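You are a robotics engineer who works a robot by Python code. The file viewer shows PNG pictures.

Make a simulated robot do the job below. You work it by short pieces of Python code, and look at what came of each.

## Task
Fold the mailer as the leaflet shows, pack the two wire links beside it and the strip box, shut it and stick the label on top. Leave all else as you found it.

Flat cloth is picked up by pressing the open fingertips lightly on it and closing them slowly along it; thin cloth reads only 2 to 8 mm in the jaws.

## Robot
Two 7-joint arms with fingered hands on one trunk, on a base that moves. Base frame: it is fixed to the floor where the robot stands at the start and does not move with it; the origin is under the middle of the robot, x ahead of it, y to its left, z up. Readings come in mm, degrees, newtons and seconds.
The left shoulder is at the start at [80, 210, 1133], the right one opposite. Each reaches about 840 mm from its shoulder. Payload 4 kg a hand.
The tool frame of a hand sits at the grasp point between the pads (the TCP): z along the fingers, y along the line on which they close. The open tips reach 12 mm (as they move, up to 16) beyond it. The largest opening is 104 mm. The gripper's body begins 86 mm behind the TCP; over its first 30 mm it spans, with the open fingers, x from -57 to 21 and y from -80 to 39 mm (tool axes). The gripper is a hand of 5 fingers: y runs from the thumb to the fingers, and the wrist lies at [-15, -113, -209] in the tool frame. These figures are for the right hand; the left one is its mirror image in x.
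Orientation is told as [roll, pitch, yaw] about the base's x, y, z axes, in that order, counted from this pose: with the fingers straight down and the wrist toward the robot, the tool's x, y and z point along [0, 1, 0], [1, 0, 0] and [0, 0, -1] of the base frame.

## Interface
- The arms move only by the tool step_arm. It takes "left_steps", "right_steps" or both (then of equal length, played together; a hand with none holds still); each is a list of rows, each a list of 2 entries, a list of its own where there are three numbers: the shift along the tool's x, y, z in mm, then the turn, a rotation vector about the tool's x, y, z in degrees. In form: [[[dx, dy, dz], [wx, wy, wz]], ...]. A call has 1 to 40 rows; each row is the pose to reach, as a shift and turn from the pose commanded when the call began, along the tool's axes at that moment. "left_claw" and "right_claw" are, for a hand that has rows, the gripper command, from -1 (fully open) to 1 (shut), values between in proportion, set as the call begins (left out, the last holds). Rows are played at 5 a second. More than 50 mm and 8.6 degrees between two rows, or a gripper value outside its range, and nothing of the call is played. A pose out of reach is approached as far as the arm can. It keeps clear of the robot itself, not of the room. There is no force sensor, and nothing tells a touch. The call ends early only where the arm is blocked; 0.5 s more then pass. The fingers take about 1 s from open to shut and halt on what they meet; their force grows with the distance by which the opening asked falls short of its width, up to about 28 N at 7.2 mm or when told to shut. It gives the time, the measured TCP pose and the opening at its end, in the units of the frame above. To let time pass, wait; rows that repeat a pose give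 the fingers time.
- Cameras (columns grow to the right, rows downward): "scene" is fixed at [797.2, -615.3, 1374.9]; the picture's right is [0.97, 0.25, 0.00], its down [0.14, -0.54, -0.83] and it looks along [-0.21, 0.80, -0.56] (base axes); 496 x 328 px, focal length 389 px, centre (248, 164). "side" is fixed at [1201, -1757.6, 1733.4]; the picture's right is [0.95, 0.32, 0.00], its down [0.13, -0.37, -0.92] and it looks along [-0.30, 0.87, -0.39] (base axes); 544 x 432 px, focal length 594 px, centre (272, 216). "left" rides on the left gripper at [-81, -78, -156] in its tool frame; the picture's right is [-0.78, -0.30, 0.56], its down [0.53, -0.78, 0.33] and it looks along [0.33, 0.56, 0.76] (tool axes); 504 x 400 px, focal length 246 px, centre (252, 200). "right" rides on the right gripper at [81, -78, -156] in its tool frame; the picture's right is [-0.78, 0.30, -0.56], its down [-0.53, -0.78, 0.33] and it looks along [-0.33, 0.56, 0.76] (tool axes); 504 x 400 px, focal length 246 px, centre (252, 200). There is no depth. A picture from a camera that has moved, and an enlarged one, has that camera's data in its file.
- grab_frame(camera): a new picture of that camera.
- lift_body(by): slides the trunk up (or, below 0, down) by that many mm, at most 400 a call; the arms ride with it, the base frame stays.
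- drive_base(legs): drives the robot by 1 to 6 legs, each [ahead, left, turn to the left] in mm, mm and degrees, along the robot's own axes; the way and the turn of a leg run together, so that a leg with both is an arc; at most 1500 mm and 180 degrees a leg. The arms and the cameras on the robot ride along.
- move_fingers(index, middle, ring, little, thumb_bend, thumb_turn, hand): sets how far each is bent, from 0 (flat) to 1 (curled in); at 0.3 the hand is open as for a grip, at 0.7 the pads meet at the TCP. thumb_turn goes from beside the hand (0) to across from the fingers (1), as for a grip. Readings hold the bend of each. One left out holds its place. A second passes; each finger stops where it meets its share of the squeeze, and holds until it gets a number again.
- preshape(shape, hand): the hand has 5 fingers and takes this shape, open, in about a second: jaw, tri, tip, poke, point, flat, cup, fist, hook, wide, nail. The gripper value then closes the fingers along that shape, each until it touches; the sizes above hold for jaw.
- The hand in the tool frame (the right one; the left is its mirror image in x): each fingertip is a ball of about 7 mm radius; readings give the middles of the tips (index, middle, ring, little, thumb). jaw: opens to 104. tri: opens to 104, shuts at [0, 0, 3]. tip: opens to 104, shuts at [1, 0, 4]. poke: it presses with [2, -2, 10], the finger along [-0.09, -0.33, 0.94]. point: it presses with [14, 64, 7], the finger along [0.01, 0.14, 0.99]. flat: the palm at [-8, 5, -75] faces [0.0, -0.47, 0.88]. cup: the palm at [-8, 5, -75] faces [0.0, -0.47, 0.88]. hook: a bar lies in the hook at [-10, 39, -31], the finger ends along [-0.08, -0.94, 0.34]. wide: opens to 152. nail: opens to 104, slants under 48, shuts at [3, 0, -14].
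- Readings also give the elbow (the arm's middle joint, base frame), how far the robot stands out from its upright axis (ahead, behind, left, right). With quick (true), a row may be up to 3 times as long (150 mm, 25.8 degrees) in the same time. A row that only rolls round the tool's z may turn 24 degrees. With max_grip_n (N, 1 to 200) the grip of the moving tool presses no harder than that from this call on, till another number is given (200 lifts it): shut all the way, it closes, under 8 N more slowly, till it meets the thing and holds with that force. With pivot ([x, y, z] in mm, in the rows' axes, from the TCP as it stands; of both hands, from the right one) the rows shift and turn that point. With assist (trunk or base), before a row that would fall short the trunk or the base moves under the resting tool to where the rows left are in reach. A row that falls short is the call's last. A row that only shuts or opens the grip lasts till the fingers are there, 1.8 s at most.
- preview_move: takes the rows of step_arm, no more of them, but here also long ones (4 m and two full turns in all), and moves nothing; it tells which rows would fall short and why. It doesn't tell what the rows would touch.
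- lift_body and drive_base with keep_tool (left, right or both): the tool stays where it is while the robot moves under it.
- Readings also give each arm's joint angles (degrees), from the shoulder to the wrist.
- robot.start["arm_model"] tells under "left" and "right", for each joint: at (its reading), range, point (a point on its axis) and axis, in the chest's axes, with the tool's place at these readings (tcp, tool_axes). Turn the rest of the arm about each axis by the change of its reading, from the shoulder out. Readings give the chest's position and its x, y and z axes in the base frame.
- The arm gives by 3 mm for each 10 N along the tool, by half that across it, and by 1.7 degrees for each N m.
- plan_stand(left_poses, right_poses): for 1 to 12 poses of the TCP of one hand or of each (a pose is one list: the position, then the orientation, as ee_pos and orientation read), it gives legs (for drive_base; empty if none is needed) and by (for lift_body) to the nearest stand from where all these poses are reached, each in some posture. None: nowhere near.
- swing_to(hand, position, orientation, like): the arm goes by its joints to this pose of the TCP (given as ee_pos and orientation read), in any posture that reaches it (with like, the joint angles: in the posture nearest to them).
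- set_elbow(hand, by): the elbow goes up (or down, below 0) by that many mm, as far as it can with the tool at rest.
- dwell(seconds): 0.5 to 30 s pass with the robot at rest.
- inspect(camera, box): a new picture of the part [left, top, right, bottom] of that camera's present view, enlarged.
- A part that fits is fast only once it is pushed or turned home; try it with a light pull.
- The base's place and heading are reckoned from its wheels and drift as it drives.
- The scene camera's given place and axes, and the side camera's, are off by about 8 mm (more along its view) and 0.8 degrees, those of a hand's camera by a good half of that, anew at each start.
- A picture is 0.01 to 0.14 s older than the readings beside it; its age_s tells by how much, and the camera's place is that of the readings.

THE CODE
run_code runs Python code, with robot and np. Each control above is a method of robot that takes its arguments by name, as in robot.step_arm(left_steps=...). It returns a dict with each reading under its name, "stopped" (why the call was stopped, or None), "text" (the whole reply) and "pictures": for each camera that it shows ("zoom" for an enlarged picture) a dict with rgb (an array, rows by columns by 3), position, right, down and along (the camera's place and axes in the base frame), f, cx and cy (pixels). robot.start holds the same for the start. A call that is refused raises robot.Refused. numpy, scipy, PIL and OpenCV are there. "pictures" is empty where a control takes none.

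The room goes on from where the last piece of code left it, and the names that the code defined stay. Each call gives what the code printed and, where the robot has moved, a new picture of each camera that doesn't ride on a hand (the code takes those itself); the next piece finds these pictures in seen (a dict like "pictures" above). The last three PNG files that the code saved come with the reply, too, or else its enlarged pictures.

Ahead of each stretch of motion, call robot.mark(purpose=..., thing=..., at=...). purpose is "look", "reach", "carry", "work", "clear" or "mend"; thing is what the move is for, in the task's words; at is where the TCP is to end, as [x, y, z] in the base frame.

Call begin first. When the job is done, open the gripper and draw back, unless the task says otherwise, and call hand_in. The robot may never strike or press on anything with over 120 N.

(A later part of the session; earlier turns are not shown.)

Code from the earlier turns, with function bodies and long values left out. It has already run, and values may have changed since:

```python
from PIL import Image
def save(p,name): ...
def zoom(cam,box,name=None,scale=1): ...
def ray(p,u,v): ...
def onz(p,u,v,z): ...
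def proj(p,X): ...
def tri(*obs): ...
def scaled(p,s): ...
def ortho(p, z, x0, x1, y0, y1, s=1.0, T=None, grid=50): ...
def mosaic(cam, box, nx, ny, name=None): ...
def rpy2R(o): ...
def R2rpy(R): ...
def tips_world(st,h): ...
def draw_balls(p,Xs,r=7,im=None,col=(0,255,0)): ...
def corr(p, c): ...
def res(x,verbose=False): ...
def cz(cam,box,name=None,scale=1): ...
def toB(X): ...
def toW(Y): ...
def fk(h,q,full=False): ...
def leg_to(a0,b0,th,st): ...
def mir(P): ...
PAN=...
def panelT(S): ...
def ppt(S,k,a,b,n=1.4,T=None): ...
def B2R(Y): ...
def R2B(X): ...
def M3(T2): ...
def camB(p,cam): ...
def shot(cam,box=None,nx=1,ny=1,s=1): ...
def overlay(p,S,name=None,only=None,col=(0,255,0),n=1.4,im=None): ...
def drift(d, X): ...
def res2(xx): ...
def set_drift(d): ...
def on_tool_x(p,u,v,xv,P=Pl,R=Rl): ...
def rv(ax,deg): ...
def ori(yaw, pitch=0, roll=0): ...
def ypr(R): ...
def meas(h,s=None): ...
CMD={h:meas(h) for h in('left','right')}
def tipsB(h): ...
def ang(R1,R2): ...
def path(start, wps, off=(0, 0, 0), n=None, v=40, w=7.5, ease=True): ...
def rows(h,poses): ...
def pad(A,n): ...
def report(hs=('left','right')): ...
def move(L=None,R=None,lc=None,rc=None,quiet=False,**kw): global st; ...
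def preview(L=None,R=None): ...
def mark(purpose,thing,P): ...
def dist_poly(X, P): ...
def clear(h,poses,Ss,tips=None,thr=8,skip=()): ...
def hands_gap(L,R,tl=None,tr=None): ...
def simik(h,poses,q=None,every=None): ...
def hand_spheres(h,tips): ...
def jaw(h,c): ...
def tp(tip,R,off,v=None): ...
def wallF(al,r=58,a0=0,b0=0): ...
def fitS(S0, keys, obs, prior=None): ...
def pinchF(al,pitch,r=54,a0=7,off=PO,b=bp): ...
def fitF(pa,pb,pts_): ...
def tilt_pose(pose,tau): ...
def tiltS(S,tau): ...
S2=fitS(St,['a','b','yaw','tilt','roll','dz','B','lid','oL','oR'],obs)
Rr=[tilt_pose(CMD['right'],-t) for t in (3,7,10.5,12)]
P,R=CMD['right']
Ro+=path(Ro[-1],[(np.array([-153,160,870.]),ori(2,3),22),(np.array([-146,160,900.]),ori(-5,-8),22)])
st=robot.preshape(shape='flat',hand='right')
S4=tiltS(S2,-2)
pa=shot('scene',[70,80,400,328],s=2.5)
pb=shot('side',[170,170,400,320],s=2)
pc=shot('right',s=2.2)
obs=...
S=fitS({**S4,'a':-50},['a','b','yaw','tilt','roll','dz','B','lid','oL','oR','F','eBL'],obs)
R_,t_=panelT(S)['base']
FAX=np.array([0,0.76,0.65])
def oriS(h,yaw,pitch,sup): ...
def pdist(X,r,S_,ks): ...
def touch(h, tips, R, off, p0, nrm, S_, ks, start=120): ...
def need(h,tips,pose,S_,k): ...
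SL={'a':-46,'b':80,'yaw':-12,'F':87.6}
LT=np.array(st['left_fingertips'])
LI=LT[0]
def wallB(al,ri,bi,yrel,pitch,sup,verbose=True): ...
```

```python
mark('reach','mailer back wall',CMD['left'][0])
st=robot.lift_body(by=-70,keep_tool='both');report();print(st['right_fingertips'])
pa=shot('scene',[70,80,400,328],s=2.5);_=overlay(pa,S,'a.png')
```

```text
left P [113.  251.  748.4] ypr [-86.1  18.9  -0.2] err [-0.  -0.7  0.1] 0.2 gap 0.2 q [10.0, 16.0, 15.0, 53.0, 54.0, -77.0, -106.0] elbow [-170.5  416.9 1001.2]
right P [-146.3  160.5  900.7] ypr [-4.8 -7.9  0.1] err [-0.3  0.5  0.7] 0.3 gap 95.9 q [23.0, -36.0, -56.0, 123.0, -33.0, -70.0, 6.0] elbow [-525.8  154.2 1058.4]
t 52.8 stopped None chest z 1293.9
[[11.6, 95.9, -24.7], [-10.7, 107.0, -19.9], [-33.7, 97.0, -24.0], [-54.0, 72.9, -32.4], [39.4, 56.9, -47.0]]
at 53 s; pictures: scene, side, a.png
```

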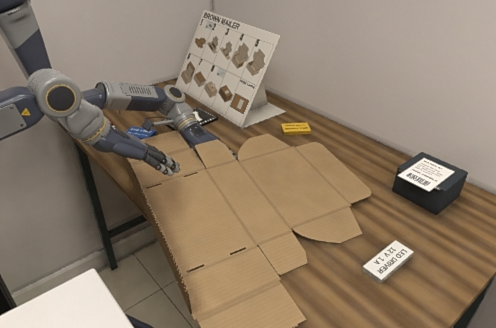

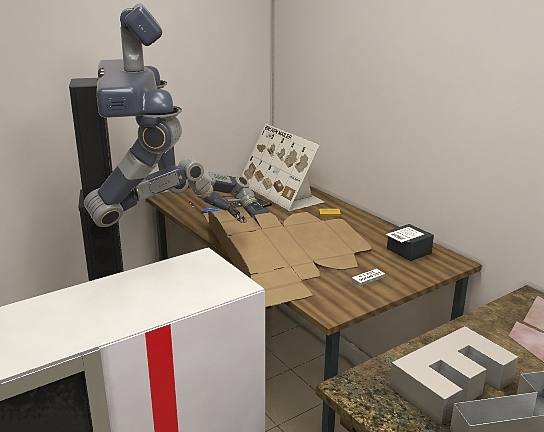

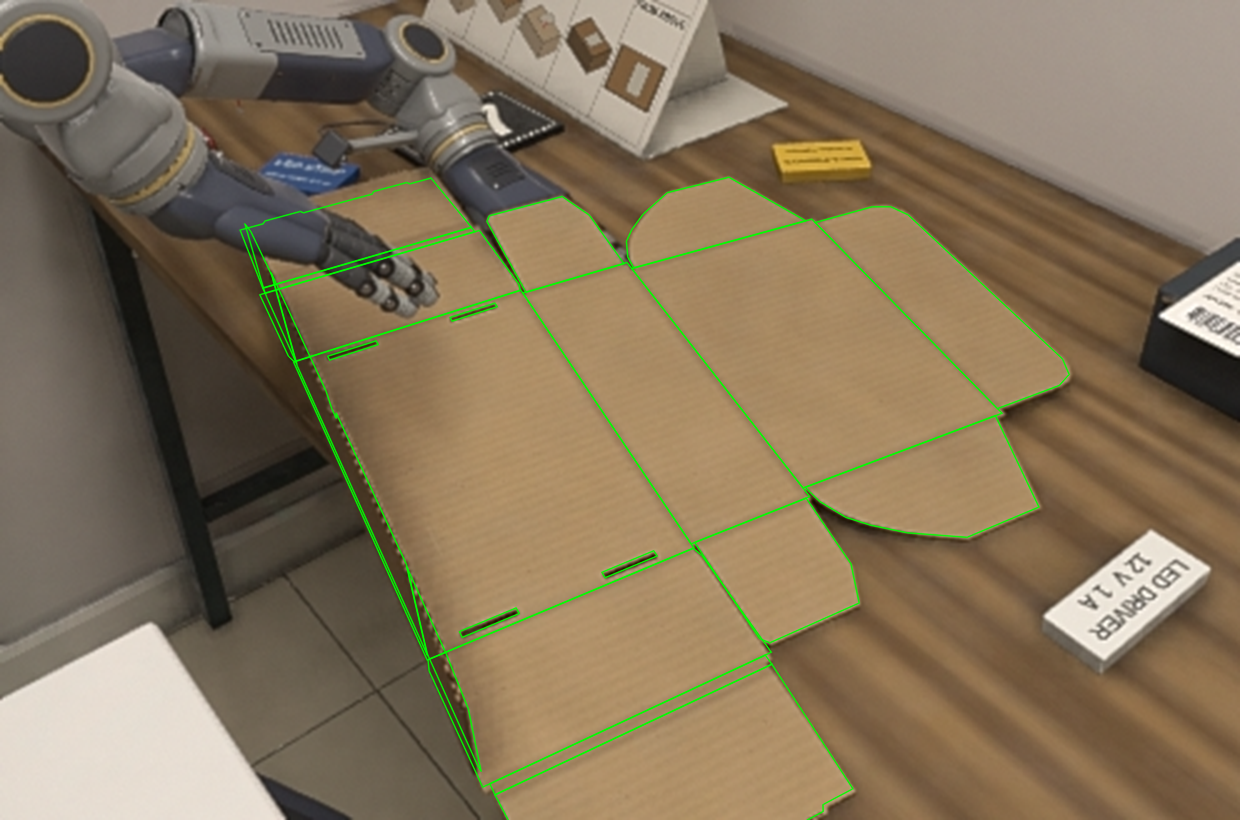

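```python
RT=np.array(st['right_fingertips']);RM=RT[1];RI=RT[0]
RH=ori(-10,-13)
h0=ppt(S,'base',22,66,8.5);h1=ppt(SL,'base',22,66,0);h1[2]=783.5;print(h0,h1)
Ra=path(CMD['right'],[tp(h0+[0,0,18],RH,RM,25),tp(h0+[0,0,-3],RH,RM,10)],off=RM)
L35=wallB(33,140,72,10,19,0)
La=path(CMD['left'],[tp([152,158,806],ori(-89,19),LI,12)],off=LI)
Lb=path(La[-1],[L35+(14,)],off=LI)
Rb=path(Ra[-1],[tp(h1,RH,RM)],off=RM,n=len(Lb))
clear('right',Ra,S,thr=12);clear('right',Rb[-1:],{**SL,'B':139},thr=25);clear('left',La+Lb,SL,thr=15,skip=list(PAN));clear('left',La[-1:]+Lb,SL,thr=15,skip=['B','lid','wL','eBL'])
o=simik('left',La+Lb);o=simik('right',Ra+Rb)
mark('work','mailer back wall',Lb[-1][0])
move([CMD['left']]*len(Ra)+La,Ra)
pa=shot('scene',[70,80,400,328],s=2.5);_=overlay(pa,S,'a.png');pc=shot('right',s=2.2);_=overlay(pc,S,'c.png')
```

```text
[-11.7 137.5 823.1] [-10.8 140.  783.5]
33 tip [188.2 103.8 826.6] thumb r 114 b 124 wing 18 ear 0 reach 629
right near: {'base': (-2.9, 'middle_tip', 4), 'F': (0.4, 'thumb', 4)}
right near: {'base': (-6.4, 'middle_tip', 0), 'F': (-3.1, 'thumb', 0), 'B': (22.0, 'index', 0), 'lid': (-18.5, 'cuff', 0), 'tuck': (-37.0, 'cuff', 0), 'eFL': (24.6, 'thumb', 0), 'table': (-3.5, 'middle_tip', 0)}
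left near: {'table': (13.8, 'middle_tip', 0)}
left near: {}
left 0 q [10.0, 20.0, 14.0, 48.0, 53.0, -77.0, -108.0] elb [-154.7  414.2 1005.1] wr [130.2 425.3 909.6] e 0.0
left 2 q [12.0, 26.0, 14.0, 40.0, 52.0, -76.0, -110.0] elb [-122.3  411.5 1016.4] wr [158.9 420.4 910.6] e 0.0
left 4 q [12.0, 32.0, 13.0, 32.0, 51.0, -75.0, -112.0] elb [ -94.7  407.3 1029.8] wr [183.3 406.9 915.2] e 0.0
left 6 q [10.0, 38.0, 13.0, 25.0, 51.0, -73.0, -112.0] elb [ -71.7  399.7 1044.3] wr [203.2 384.6 923.4] e 0.0
left 8 q [9.0, 44.0, 13.0, 16.0, 51.0, -70.0, -114.0] elb [ -44.3  391.6 1066. ] wr [223.1 362.3 931.6] e 0.0
right 0 q [29.0, -33.0, -59.0, 116.0, -32.0, -70.0, 9.0] elb [-504.8  155.6 1046.6] wr [-209.1  156.  1101.3] e 0.0
right 2 q [36.0, -29.0, -64.0, 108.0, -31.0, -70.0, 14.0] elb [-480.3  155.5 1035.7] wr [-182.   163.2 1073.1] e 0.0
right 4 q [35.0, -29.0, -62.0, 105.0, -31.0, -67.0, 15.0] elb [-482.1  154.2 1035.8] wr [-182.1  163.2 1054.2] e 0.0
right 6 q [35.0, -29.0, -60.0, 102.0, -31.0, -64.0, 15.0] elb [-482.2  153.2 1035.4] wr [-181.7  164.2 1039.5] e 0.0
right 8 q [34.0, -28.0, -60.0, 99.0, -31.0, -61.0, 16.0] elb [-481.6  151.9 1034.6] wr [-181.3  165.1 1024.9] e 0.0
right 9 q [34.0, -28.0, -59.0, 98.0, -31.0, -60.0, 16.0] elb [-481.   151.3 1034.1] wr [-181.1  165.6 1017.6] e 0.0
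left P [162.6 241.9 749.7] ypr [-89.   19.1   0. ] err [ 1.3 -0.4 -0.5] 0.1 gap 0.2 q [12.0, 29.0, 14.0, 36.0, 51.0, -76.0, -111.0] elbow [-111.2  409.8 1019.4]
right P [-117.4  167.6  824.4] ypr [-10.1 -13.2  -0.1] err [-0.4  0.6 -0.4] 0.3 gap 95.9 q [32.0, -28.0, -61.0, 106.0, -31.0, -68.0, 16.0] elbow [-482.9  146.6 1029.8]
t 55.1 stopped None chest z 1290.9
at 55 s; pictures: scene, side, a.png, c.png
```

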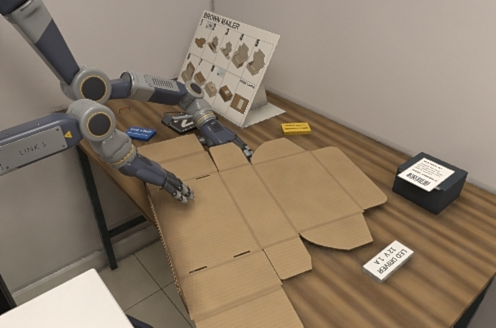

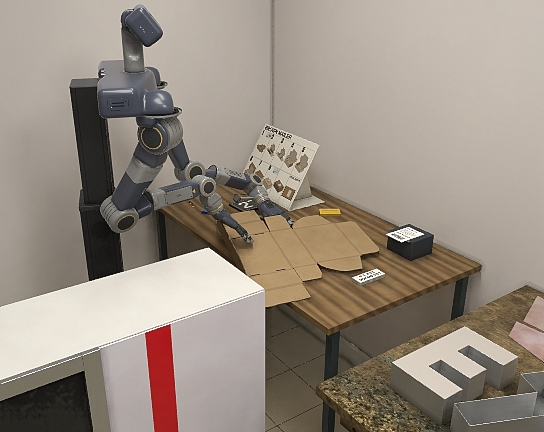

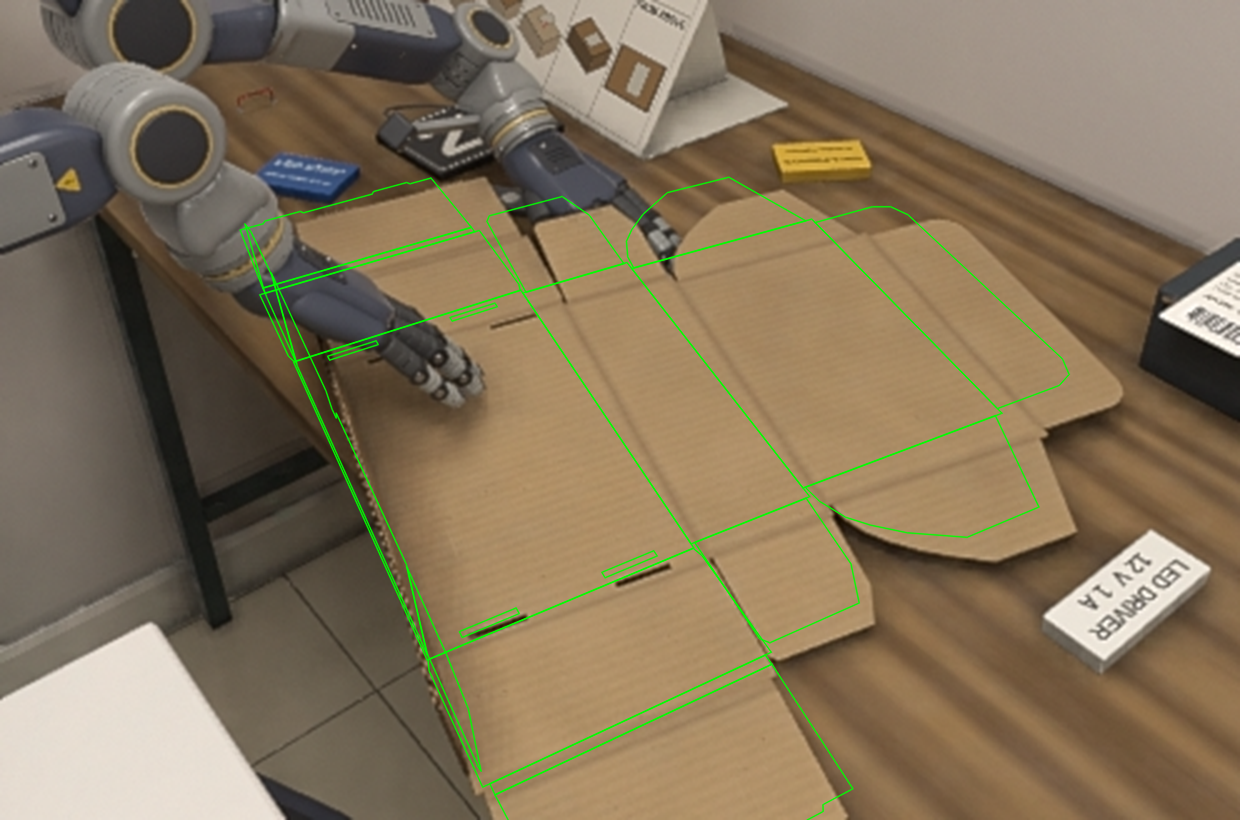

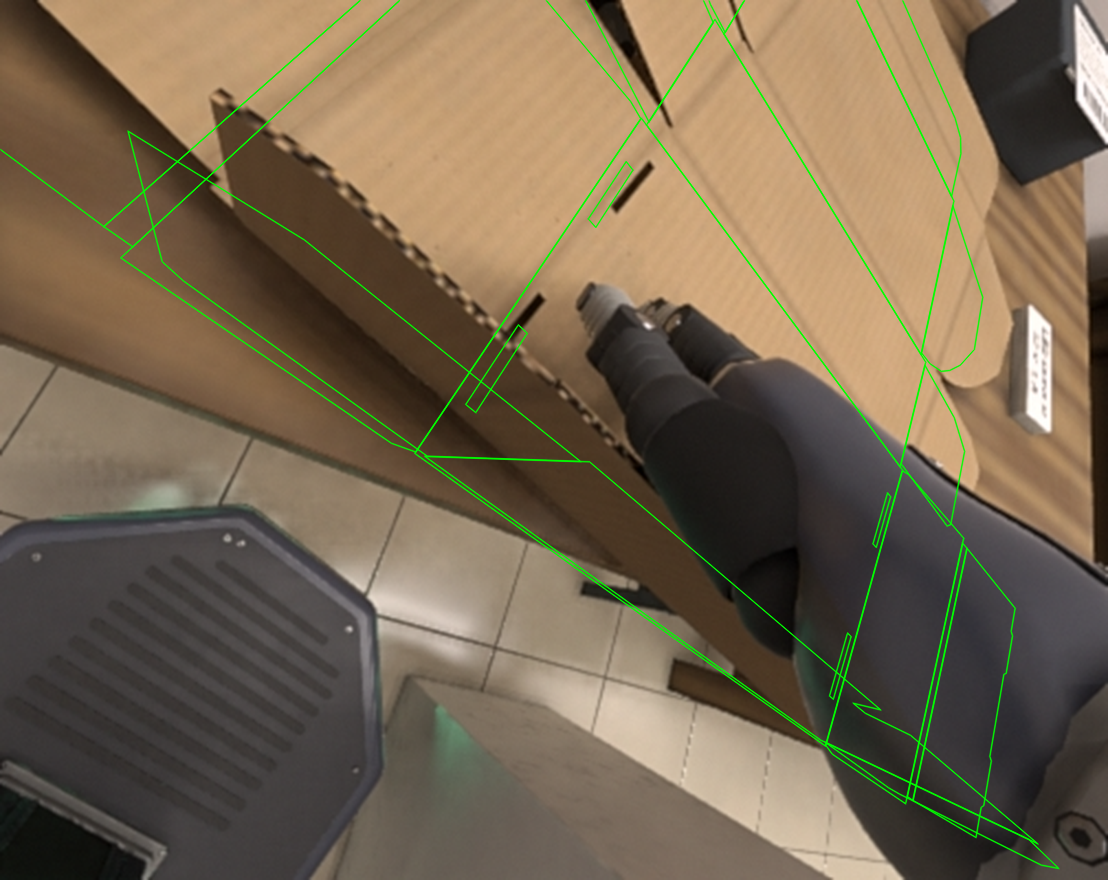

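```python
pb=shot('side',[170,170,400,320],s=2);pl=shot('left',s=2.2)
obs=[(pa,'base',28,-126.4,616,584),(pa,'base',63.5,-126.4,669,566),(pa,'base',-63.5,-126.4,470,637),(pa,'base',-28,-126.4,526,618),(pa,'base',28,126.4,490,327),(pa,'base',63.5,126.4,535,316),
(pc,'base',63.5,126.4,651,164),(pc,'base',28,126.4,614,210),(pc,'base',-28,126.4,542,296),
(pa,'wR',308.3,-200.4,1076,531),(pa,'wL',308.3,200,783,189),(pa,'iL',80.6,313,487,178),
(pa,'eBR',156,-212,874,622),(pa,'eBL',156,212,612,206),(pa,'lid',342,-122,1048,435),(pc,'eFL',-156,212,213,94,0),(pa,'eFR',-156,-212,471,712,0)]
S=fitS(S,['a','b','yaw','tilt','roll','dz','B','oL','F','eBL'],obs)
_=overlay(pb,S,'b.png');_=overlay(pl,S,'c.png')
clear('left',[meas('left')],S,thr=30);clear('right',[meas('right')],S,thr=30)
R_,t_=panelT(S)['base'];print((tipsB('left')-t_)@R_);print((tipsB('right')-t_)@R_)
```

```text
{'a': -31.5, 'b': 70.8, 'yaw': -17.2, 'F': 82.6, 'dz': 15.2, 'roll': 4.4, 'tilt': 3.2, 'B': -0.8, 'lid': -1.4, 'oL': 0.8, 'oR': 3.7, 'eBL': 14.3} res [0.7, 1.1, 0.9, 2.1, 2.8, 1.5, 1.2, 1.0, 1.5, 1.1, 2.9, 2.1, 0.6, 1.7, 4.6, 1.5, 30.8]
left near: {'B': (4.2, 'index_tip', 0), 'lid': (10.5, 'middle_tip', 0), 'wL': (1.7, 'ring', 0), 'eBL': (-4.9, 'index', 0), 'oL': (9.4, 'thumb', 0), 'sL': (11.6, 'thumb', 0), 'iL': (7.7, 'thumb', 0), 'table': (14.9, 'middle_tip', 0)}
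right near: {'base': (8.5, 'middle_tip', 0), 'F': (5.2, 'thumb', 0), 'eFL': (21.9, 'thumb', 0)}
[[150.4 138.  -10.2]
 [174.3 134.6 -14.9]
 [193.  150.8 -14.9]
 [204.8 181.9 -18.4]
 [108.  173.2  -3.4]]
[[-12.1  92.8  23.6]
 [ -1.   70.8  17. ]
 [ -5.7  48.   25.8]
 [-23.8  25.6  42.3]
 [-46.4 118.9  54.2]]
at 55 s; pictures: b.png, c.png
```

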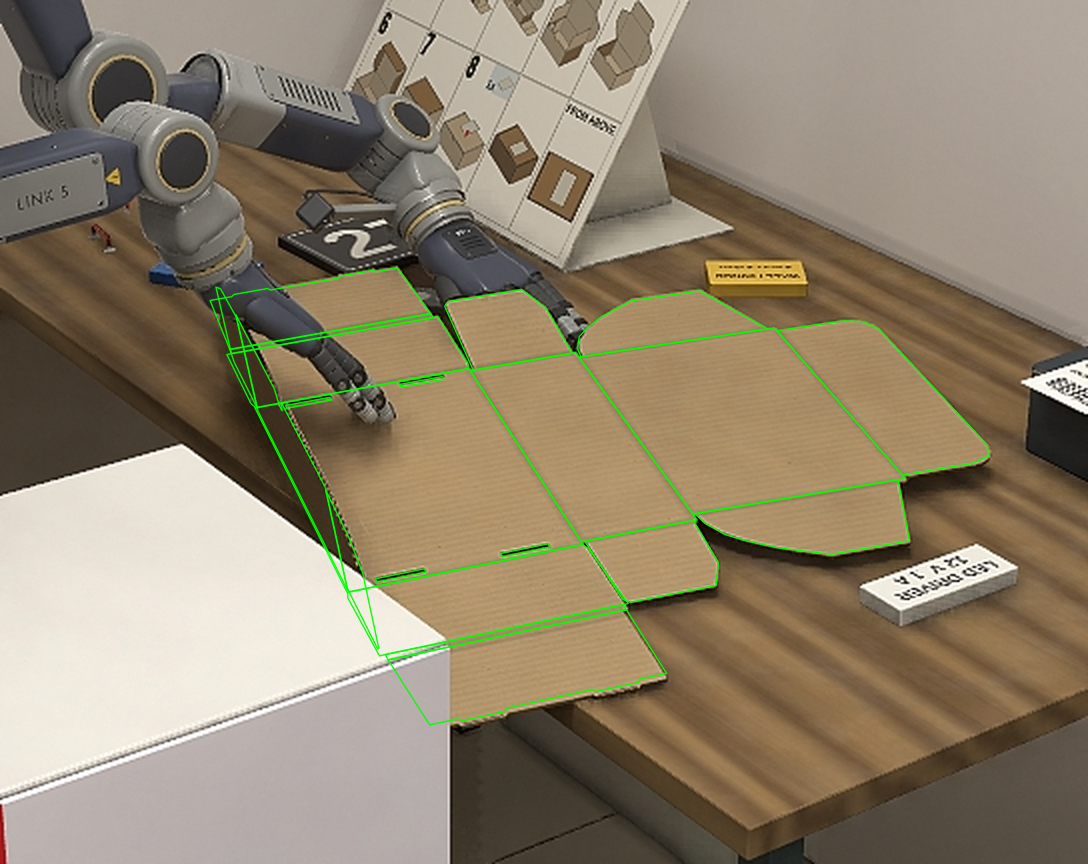

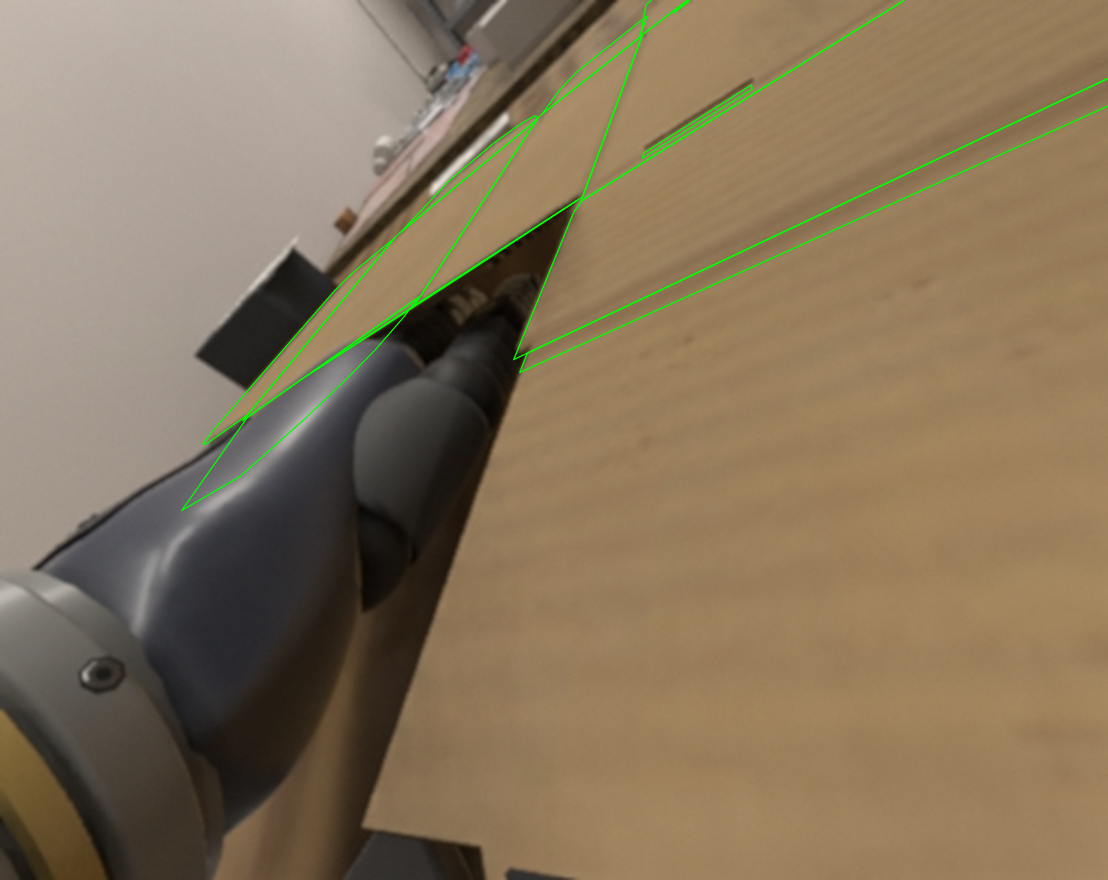

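```python
SL={'a':-31.5,'b':71,'yaw':-17.2,'F':87}
SH=np.array([-233,428,1291])
def wallB(al,ri,bi,yrel,pitch,sup,verbose=True):
    S_={**SL,'B':al};T=panelT(S_);R=oriS('left',SL['yaw']-90+yrel,pitch,sup)
    p0=ppt(S_,'B',86.5+ri,bi,0,T);nrm=-T['B'][0][:,2]
    pose,who,X=touch('left',LT,R,LI,p0,nrm,S_,['B','lid'])
    loc=(X-T['B'][1])@T['B'][0];W=pose[0]+pose[1]@[15,-113,-209]
    if verbose: print(al,'tip',pose[0]+pose[1]@LI,who,'r',round(loc[0]-86.5),'b',round(loc[1]),'wing',need('left',LT,pose,S_,'wL'),'ear',need('left',LT,pose,S_,'eBL'),'reach',round(np.linalg.norm(W-SH)),W)
    return pose
for a_ in [(28,140,72,18,20,0),(33,135,72,18,20,0),(33,140,72,12,19,0),(45,125,70,16,20,0),(55,118,70,14,20,10),(65,110,68,8,20,20),(75,100,68,2,20,35),(90,92,70,-8,18,50),(110,92,72,-12,15,55),(125,95,75,-12,12,50),(139,100,80,-8,10,45)]: wallB(*a_)
```

```text
28 tip [207.3  72.5 814.2] thumb r 105 b 119 wing 32 ear 0 reach 604 [229.4 333.6 914.6]
33 tip [201.5  74.2 821.2] thumb r 103 b 119 wing 30 ear 0 reach 595 [223.7 335.4 921.6]
33 tip [204.5  73.3 825.6] thumb r 113 b 123 wing 18 ear 0 reach 614 [253.7 328.9 930.6]
45 tip [186.7  76.7 837.9] thumb r 101 b 118 wing 26 ear 0 reach 580 [218.  336.9 938.4]
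55 tip [176.4  79.9 848.9] thumb r 105 b 118 wing 20 ear 0 reach 574 [216.8 340.5 945.1]
65 tip [159.4  83.1 859.8] thumb r 111 b 118 wing 6 ear 0 reach 578 [226.4 339.6 951.9]
75 tip [138.9  89.4 866. ] thumb_tip r 115 b 107 wing 0 ear 0 reach 581 [230.5 340.3 952.2]
90 tip [101.8 103.  873.4] thumb_tip r 125 b 110 wing 0 ear 0 reach 576 [231.4 334.9 963.8]
110 tip [ 54.8 119.6 872.7] thumb_tip r 133 b 111 wing 0 ear 0 reach 541 [196.8 338.9 975.4]
125 tip [ 28.1 131.1 864.3] middle_tip r 71 b 71 wing 0 ear 0 reach 513 [168.3 343.9 981.9]
139 tip [ 10.6 141.7 856.5] middle_tip r 77 b 77 wing 0 ear 0 reach 484 [134.7 358.5 984.4]
at 55 s; pictures: none, as the robot has not moved
```

```python
S['F']=86
RHk=ori(-13,-47)
k0=ppt(S,'F',-86.5-38,88,14);print(k0)
d=np.array([-np.cos(np.radians(8)),np.sin(np.radians(8)),0])
Ra=path(CMD['right'],[tp(k0+[14,-2,0],RHk,RM)],off=RM)
Rb=path(Ra[-1],[tp(k0+d*66+[0,0,-4],ori(-8,-47),RM,11)],off=RM)
La=path(CMD['left'],[tp([153,150,797],ori(-89,21),LI)],off=LI,n=len(Ra)+3)
clear('right',Ra,S,thr=12);clear('left',La,S,thr=12);hands_gap(La,Ra+Rb)
o=simik('right',Ra+Rb);o=simik('left',La,every=10)
r=robot.preview_move(left_steps=rows('left',pad(La,len(Ra+Rb))),right_steps=rows('right',Ra+Rb));print(r['text'][:200])
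```

```text
[-80.6 174.7 837.9]
right near: {'F': (9.5, 'thumb', 0), 'eFL': (8.5, 'thumb_tip', 4)}
left near: {'B': (4.0, 'index_tip', 0), 'lid': (10.3, 'middle_tip', 0), 'wL': (2.4, 'ring', 0), 'eBL': (-4.4, 'index', 0), 'oL': (7.9, 'thumb', 1), 'sL': (9.9, 'thumb', 4), 'iL': (6.5, 'thumb', 0), 'table': (6.5, 'middle_tip', 7)}
hands (139.3, 'thumb_tip', 'index_tip', 0)
right 0 q [41.0, -25.0, -71.0, 106.0, -28.0, -80.0, 16.0] elb [-459.6  147.  1022.2] wr [-164.5  166.1 1076.5] e 0.0
right 3 q [74.0, -30.0, -99.0, 101.0, -30.0, -107.0, 11.0] elb [-387.9  189.6 1030.7] wr [-101.8  170.7 1121.3] e 0.001
right 6 q [75.0, -33.0, -99.0, 101.0, -32.0, -114.0, 9.0] elb [-384.8  203.1 1038.9] wr [ -98.9  173.8 1127.3] e 0.0
right 9 q [64.0, -31.0, -92.0, 106.0, -31.0, -114.0, 10.0] elb [-414.7  192.2 1034.6] wr [-128.6  177.5 1125.8] e 0.0
right 12 q [52.0, -30.0, -84.0, 110.0, -29.0, -114.0, 11.0] elb [-444.6  178.  1032.4] wr [-158.3  181.3 1124.3] e 0.0
left 0 q [12.0, 29.0, 14.0, 36.0, 52.0, -76.0, -112.0] elb [-105.9  411.1 1020.1] wr [173.3 417.4 908.8] e 0.0
left 7 q [12.0, 32.0, 14.0, 29.0, 53.0, -74.0, -116.0] elb [ -95.8  409.7 1025.2] wr [174.1 413.4 893. ] e 0.0
every row is in reach
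left fingertips at the last pose, as now bent (base frame): [[584.0, 174.0, 797.0], [605.0, 186.0, 794.0], [610.0, 210.0, 796.0], [600.0, 241.0, 796.0], [529.0, 175.0, 803.0]]
ri
at 55 s; pictures: scene, side
```

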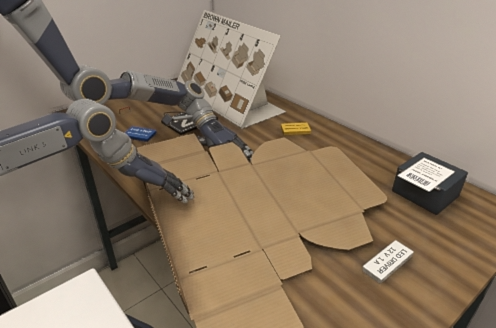

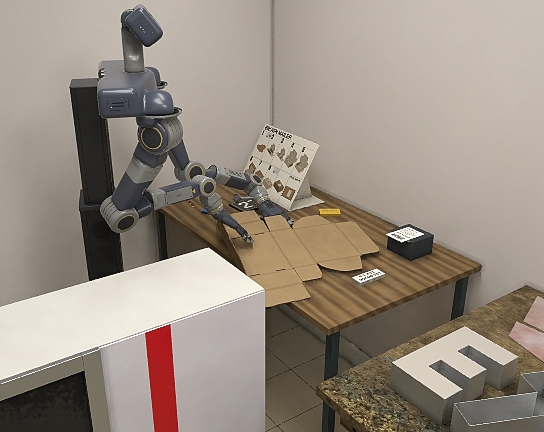

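```python
RHk=ori(-14,-36)
k0=ppt(S,'F',-86.5-58,84,16);print(k0)
Ra=path(CMD['right'],[tp(k0+[10,-2,0],RHk,RM)],off=RM)
Rb=path(Ra[-1],[tp(k0+d*66+[0,0,-6],ori(-8,-36),RM,11)],off=RM)
La=path(CMD['left'],[tp([153,150,798],ori(-89,20),LI)],off=LI,n=len(Ra)+3)
clear('right',Ra,S,thr=12)
mark('mend','mailer',Rb[-1][0])
move(La,Ra+Rb)
Sx={**S,'a':-72,'b':69,'yaw':-7.6}
pa=shot('scene',[70,80,400,328],s=2.5);_=overlay(pa,Sx,'a.png');pb=shot('side',[170,170,400,320],s=2);_=overlay(pb,Sx,'b.png');pl=shot('left',s=2.2);Image.fromarray(pl['rgb']).save('c.png')
```

```text
[-82.7 169.6 857.6]
right near: {'F': (4.9, 'little_tip', 3), 'eFL': (8.6, 'thumb_tip', 2)}
left P [164.2 233.1 740.5] ypr [-88.9  19.8   0. ] err [ 1.8 -0.2 -0.2] 0.2 gap 0.2 q [12.0, 31.0, 14.0, 32.0, 52.0, -74.0, -113.0] elbow [-100.3  405.5 1022.9]
right P [-245.6  202.6  897.5] ypr [ -8.  -35.9   0. ] err [-1.7 -0.4 -0.9] 0.1 gap 0.0 q [27.0, -30.0, -69.0, 120.0, -30.0, -105.0, 19.0] elbow [-496.1  145.2 1035.5]
t 57.8 stopped None chest z 1289.6
at 58 s; pictures: scene, side, a.png, b.png, c.png
```

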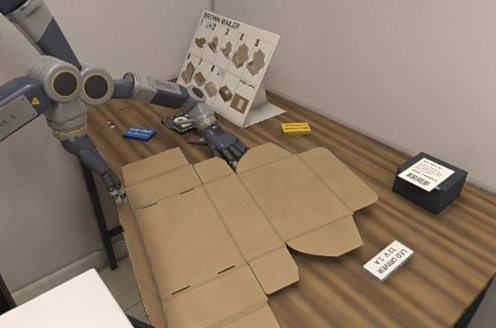

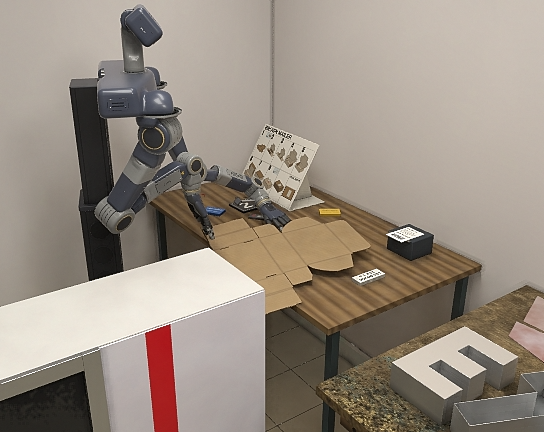

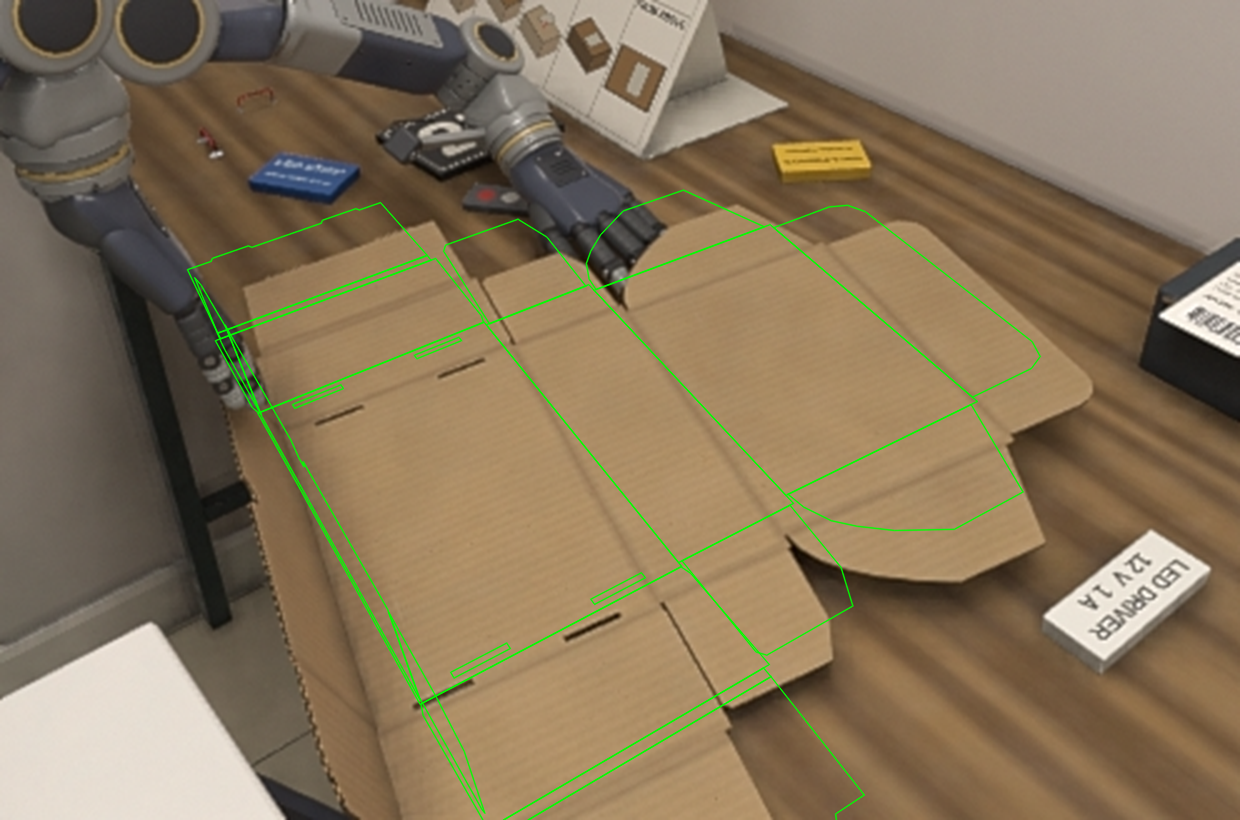

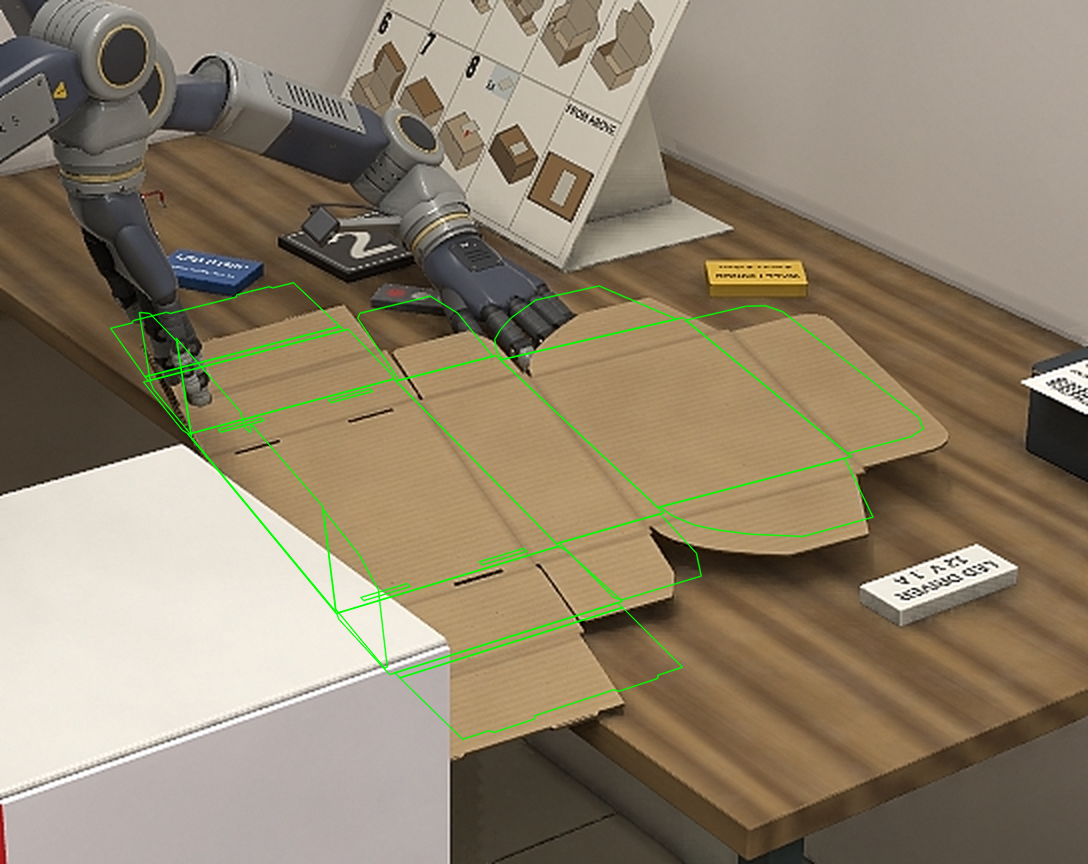

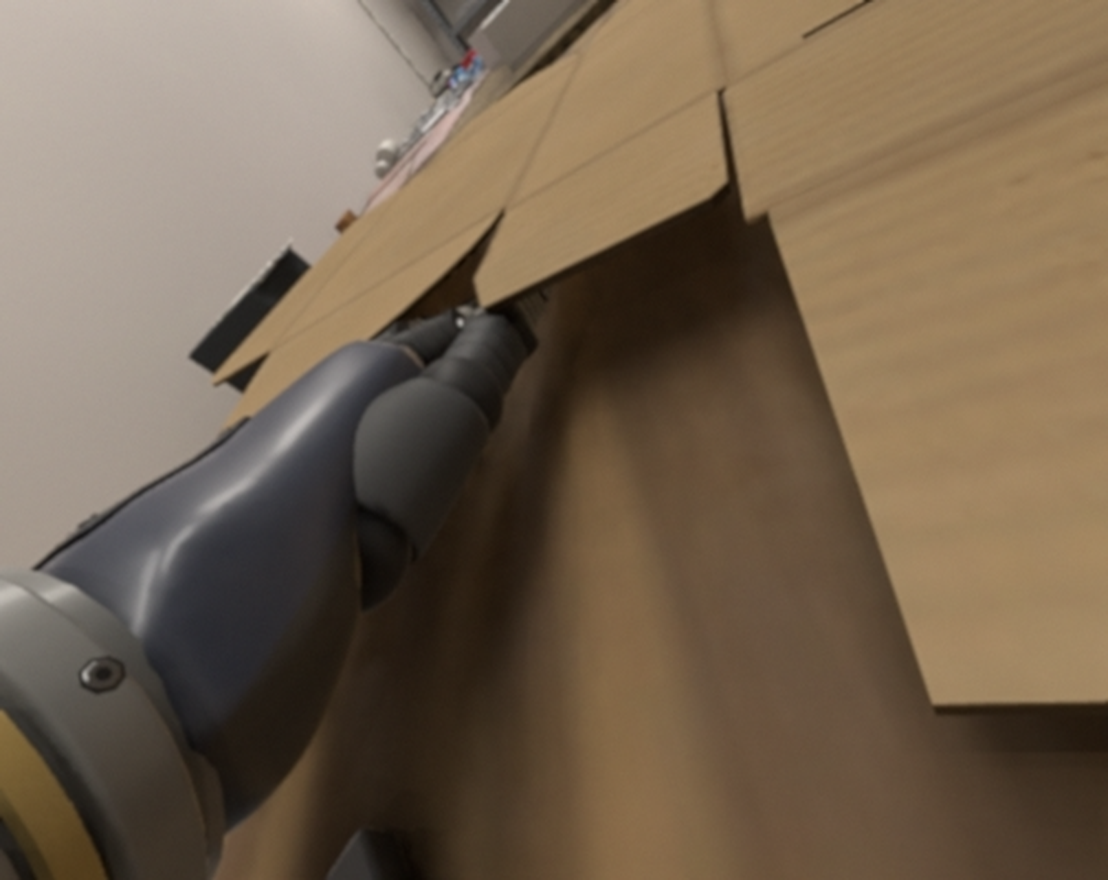

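```python
obs=[(pa,'base',28,-126.4,567,638),(pa,'base',63.5,-126.4,619,615),(pa,'base',-63.5,-126.4,415,707),(pa,'base',-28,-126.4,473,681),(pa,'base',28,126.4,439,376),(pa,'base',63.5,126.4,483,360),(pa,'base',-63.5,126.4,316,423),(pa,'base',-28,126.4,362,407),
(pb,'base',28,-126.4,455,584),(pb,'base',63.5,-126.4,501,571),(pb,'base',28,126.4,349,421),(pb,'base',63.5,126.4,392,409),(pb,'base',-63.5,126.4,235,452),
(pa,'wR',308.3,-200.4,1044,541),(pb,'wR',308.3,-200.4,868,532),(pa,'wL',308.3,200,736,205),(pb,'wL',308.3,200,647,298),(pa,'iL',80.6,313,433,221),(pb,'iL',80.6,313,345,305),(pl,'iL',80.6,313,932,703),(pa,'iL',-81,312,243,288),(pb,'iR',80.3,-313,624,704),
(pa,'eBR',156,-212,832,659),(pb,'eBR',156,-212,673,596),(pl,'eBL',156,212,481,305),(pa,'lid',342,-122,1013,440),(pb,'lid',342,-122,865,470),(pa,'eFR',-156,-212,345,812,0)]
S=fitS({**S,'a':-85,'b':45},['a','b','yaw','tilt','roll','dz','B','lid','oL','oR','F','eBL','wL'],obs)
_=overlay(pa,S,'a.png');_=overlay(pb,S,'b.png')
clear('left',[meas('left')],S,thr=30);clear('right',[meas('right')],S,thr=30)
R_,t_=panelT(S)['base'];print((tipsB('left')-t_)@R_);print((tipsB('right')-t_)@R_)
```

```text
{'a': -81.0, 'b': 60.3, 'yaw': -16.0, 'F': 73.8, 'dz': 4.8, 'roll': 2.4, 'tilt': 7.8, 'B': 0.4, 'lid': -2.6, 'oL': -0.3, 'oR': 0.8, 'eBL': -0.1, 'wL': -0.9} res [3.5, 1.0, 2.0, 0.6, 1.1, 1.7, 1.4, 2.3, 0.5, 1.9, 0.5, 1.2, 0.5, 2.1, 1.0, 1.5, 3.3, 1.2, 0.2, 0.8, 0.8, 0.6, 0.6, 1.1, 3.6, 2.0, 2.5, 0.0]
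left near: {'lid': (29.5, 'middle_tip', 0), 'wL': (3.5, 'middle', 0), 'eBL': (-1.1, 'thumb', 0), 'table': (6.5, 'index_tip', 0), 'remote': (24.9, 'cuff', 0)}
right near: {'F': (1.2, 'index_tip', 0), 'eFL': (7.7, 'index_tip', 0)}
[[199.6 150.7 -26.3]
 [224.5 147.  -29.3]
 [243.5 162.9 -30.4]
 [255.8 193.7 -34.1]
 [160.3 186.8 -12.1]]
[[-100.6  117.7   82.9]
 [ -89.8   97.1   73.5]
 [ -90.1   74.5   83.8]
 [ -98.9   53.   106.6]
 [-114.   147.4  126.7]]
at 58 s; pictures: a.png, b.png
```

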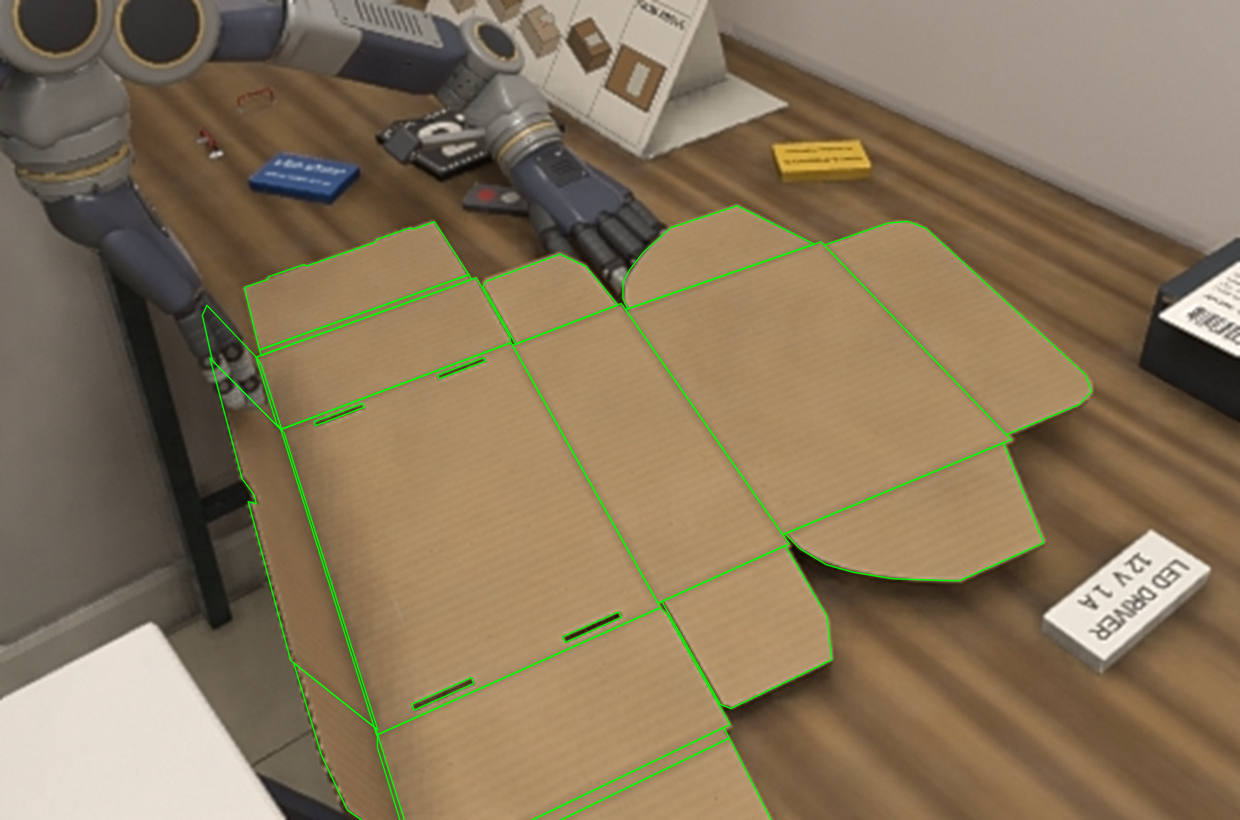

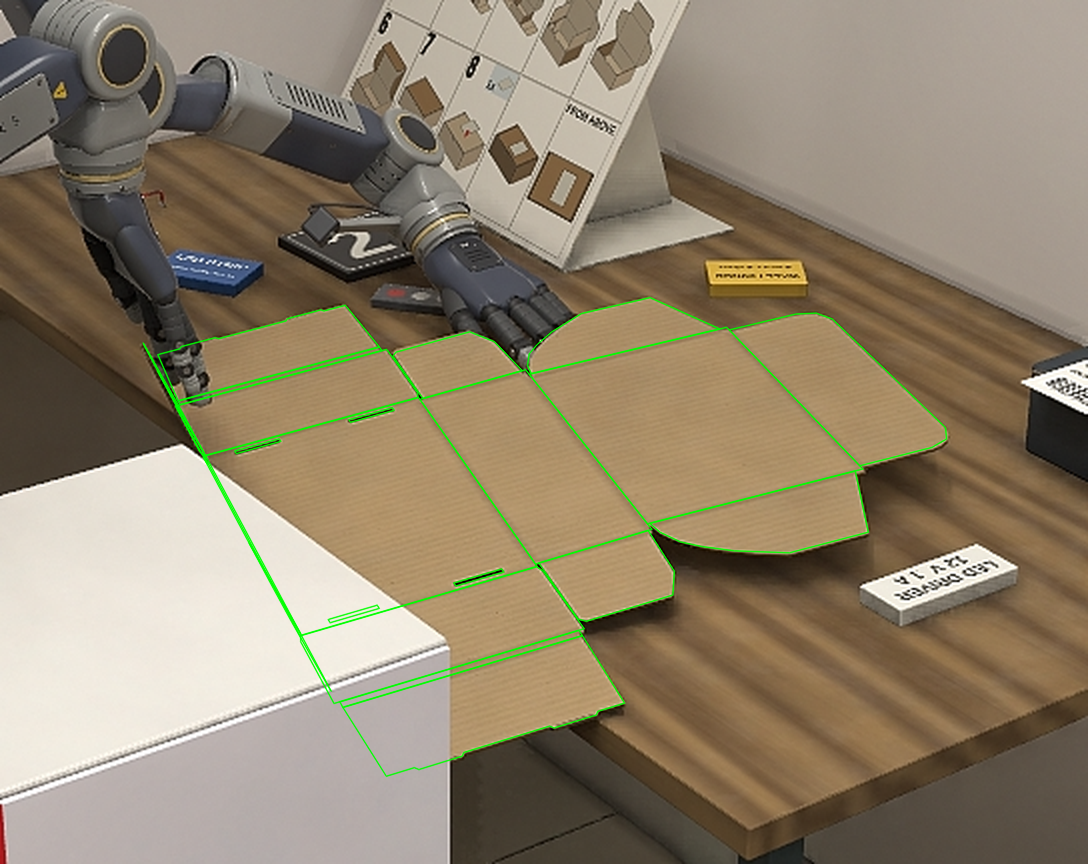

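```python
La=path(CMD['left'],[tp([160,102,797],ori(-89,21.5),LI)],off=LI,v=14)
clear('left',La,S,thr=12);o=simik('left',La,every=10)
mark('reach','mailer back wall',La[-1][0])
move(La,None)
pa=shot('scene',[70,80,400,328],s=2.5);_=overlay(pa,S,'a.png');pb=shot('side',[170,170,400,320],s=2);_=overlay(pb,S,'b.png')
```

```text
left near: {'wL': (-9.8, 'middle', 3), 'eBL': (-1.2, 'thumb', 0), 'table': (6.0, 'index_tip', 3), 'B': (11.4, 'thumb_tip', 3), 'lid': (10.5, 'index', 3)}
left 0 q [10.0, 32.0, 14.0, 29.0, 53.0, -73.0, -114.0] elb [ -95.9  406.  1025. ] wr [175.9 400.4 896.6] e 0.0
left 3 q [7.0, 36.0, 15.0, 22.0, 55.0, -68.0, -115.0] elb [ -81.2  393.2 1035. ] wr [181.1 366.3 890.6] e 0.0
left P [170.2 183.2 738.2] ypr [-88.9  21.5   0.1] err [ 0.9 -0.5  0.6] 0.1 gap 95.9 q [7.0, 35.0, 15.0, 24.0, 56.0, -68.0, -115.0] elbow [ -85.6  389.7 1034.5]
t 59.2 stopped None chest z 1290.6
at 59 s; pictures: scene, side, a.png, b.png
```

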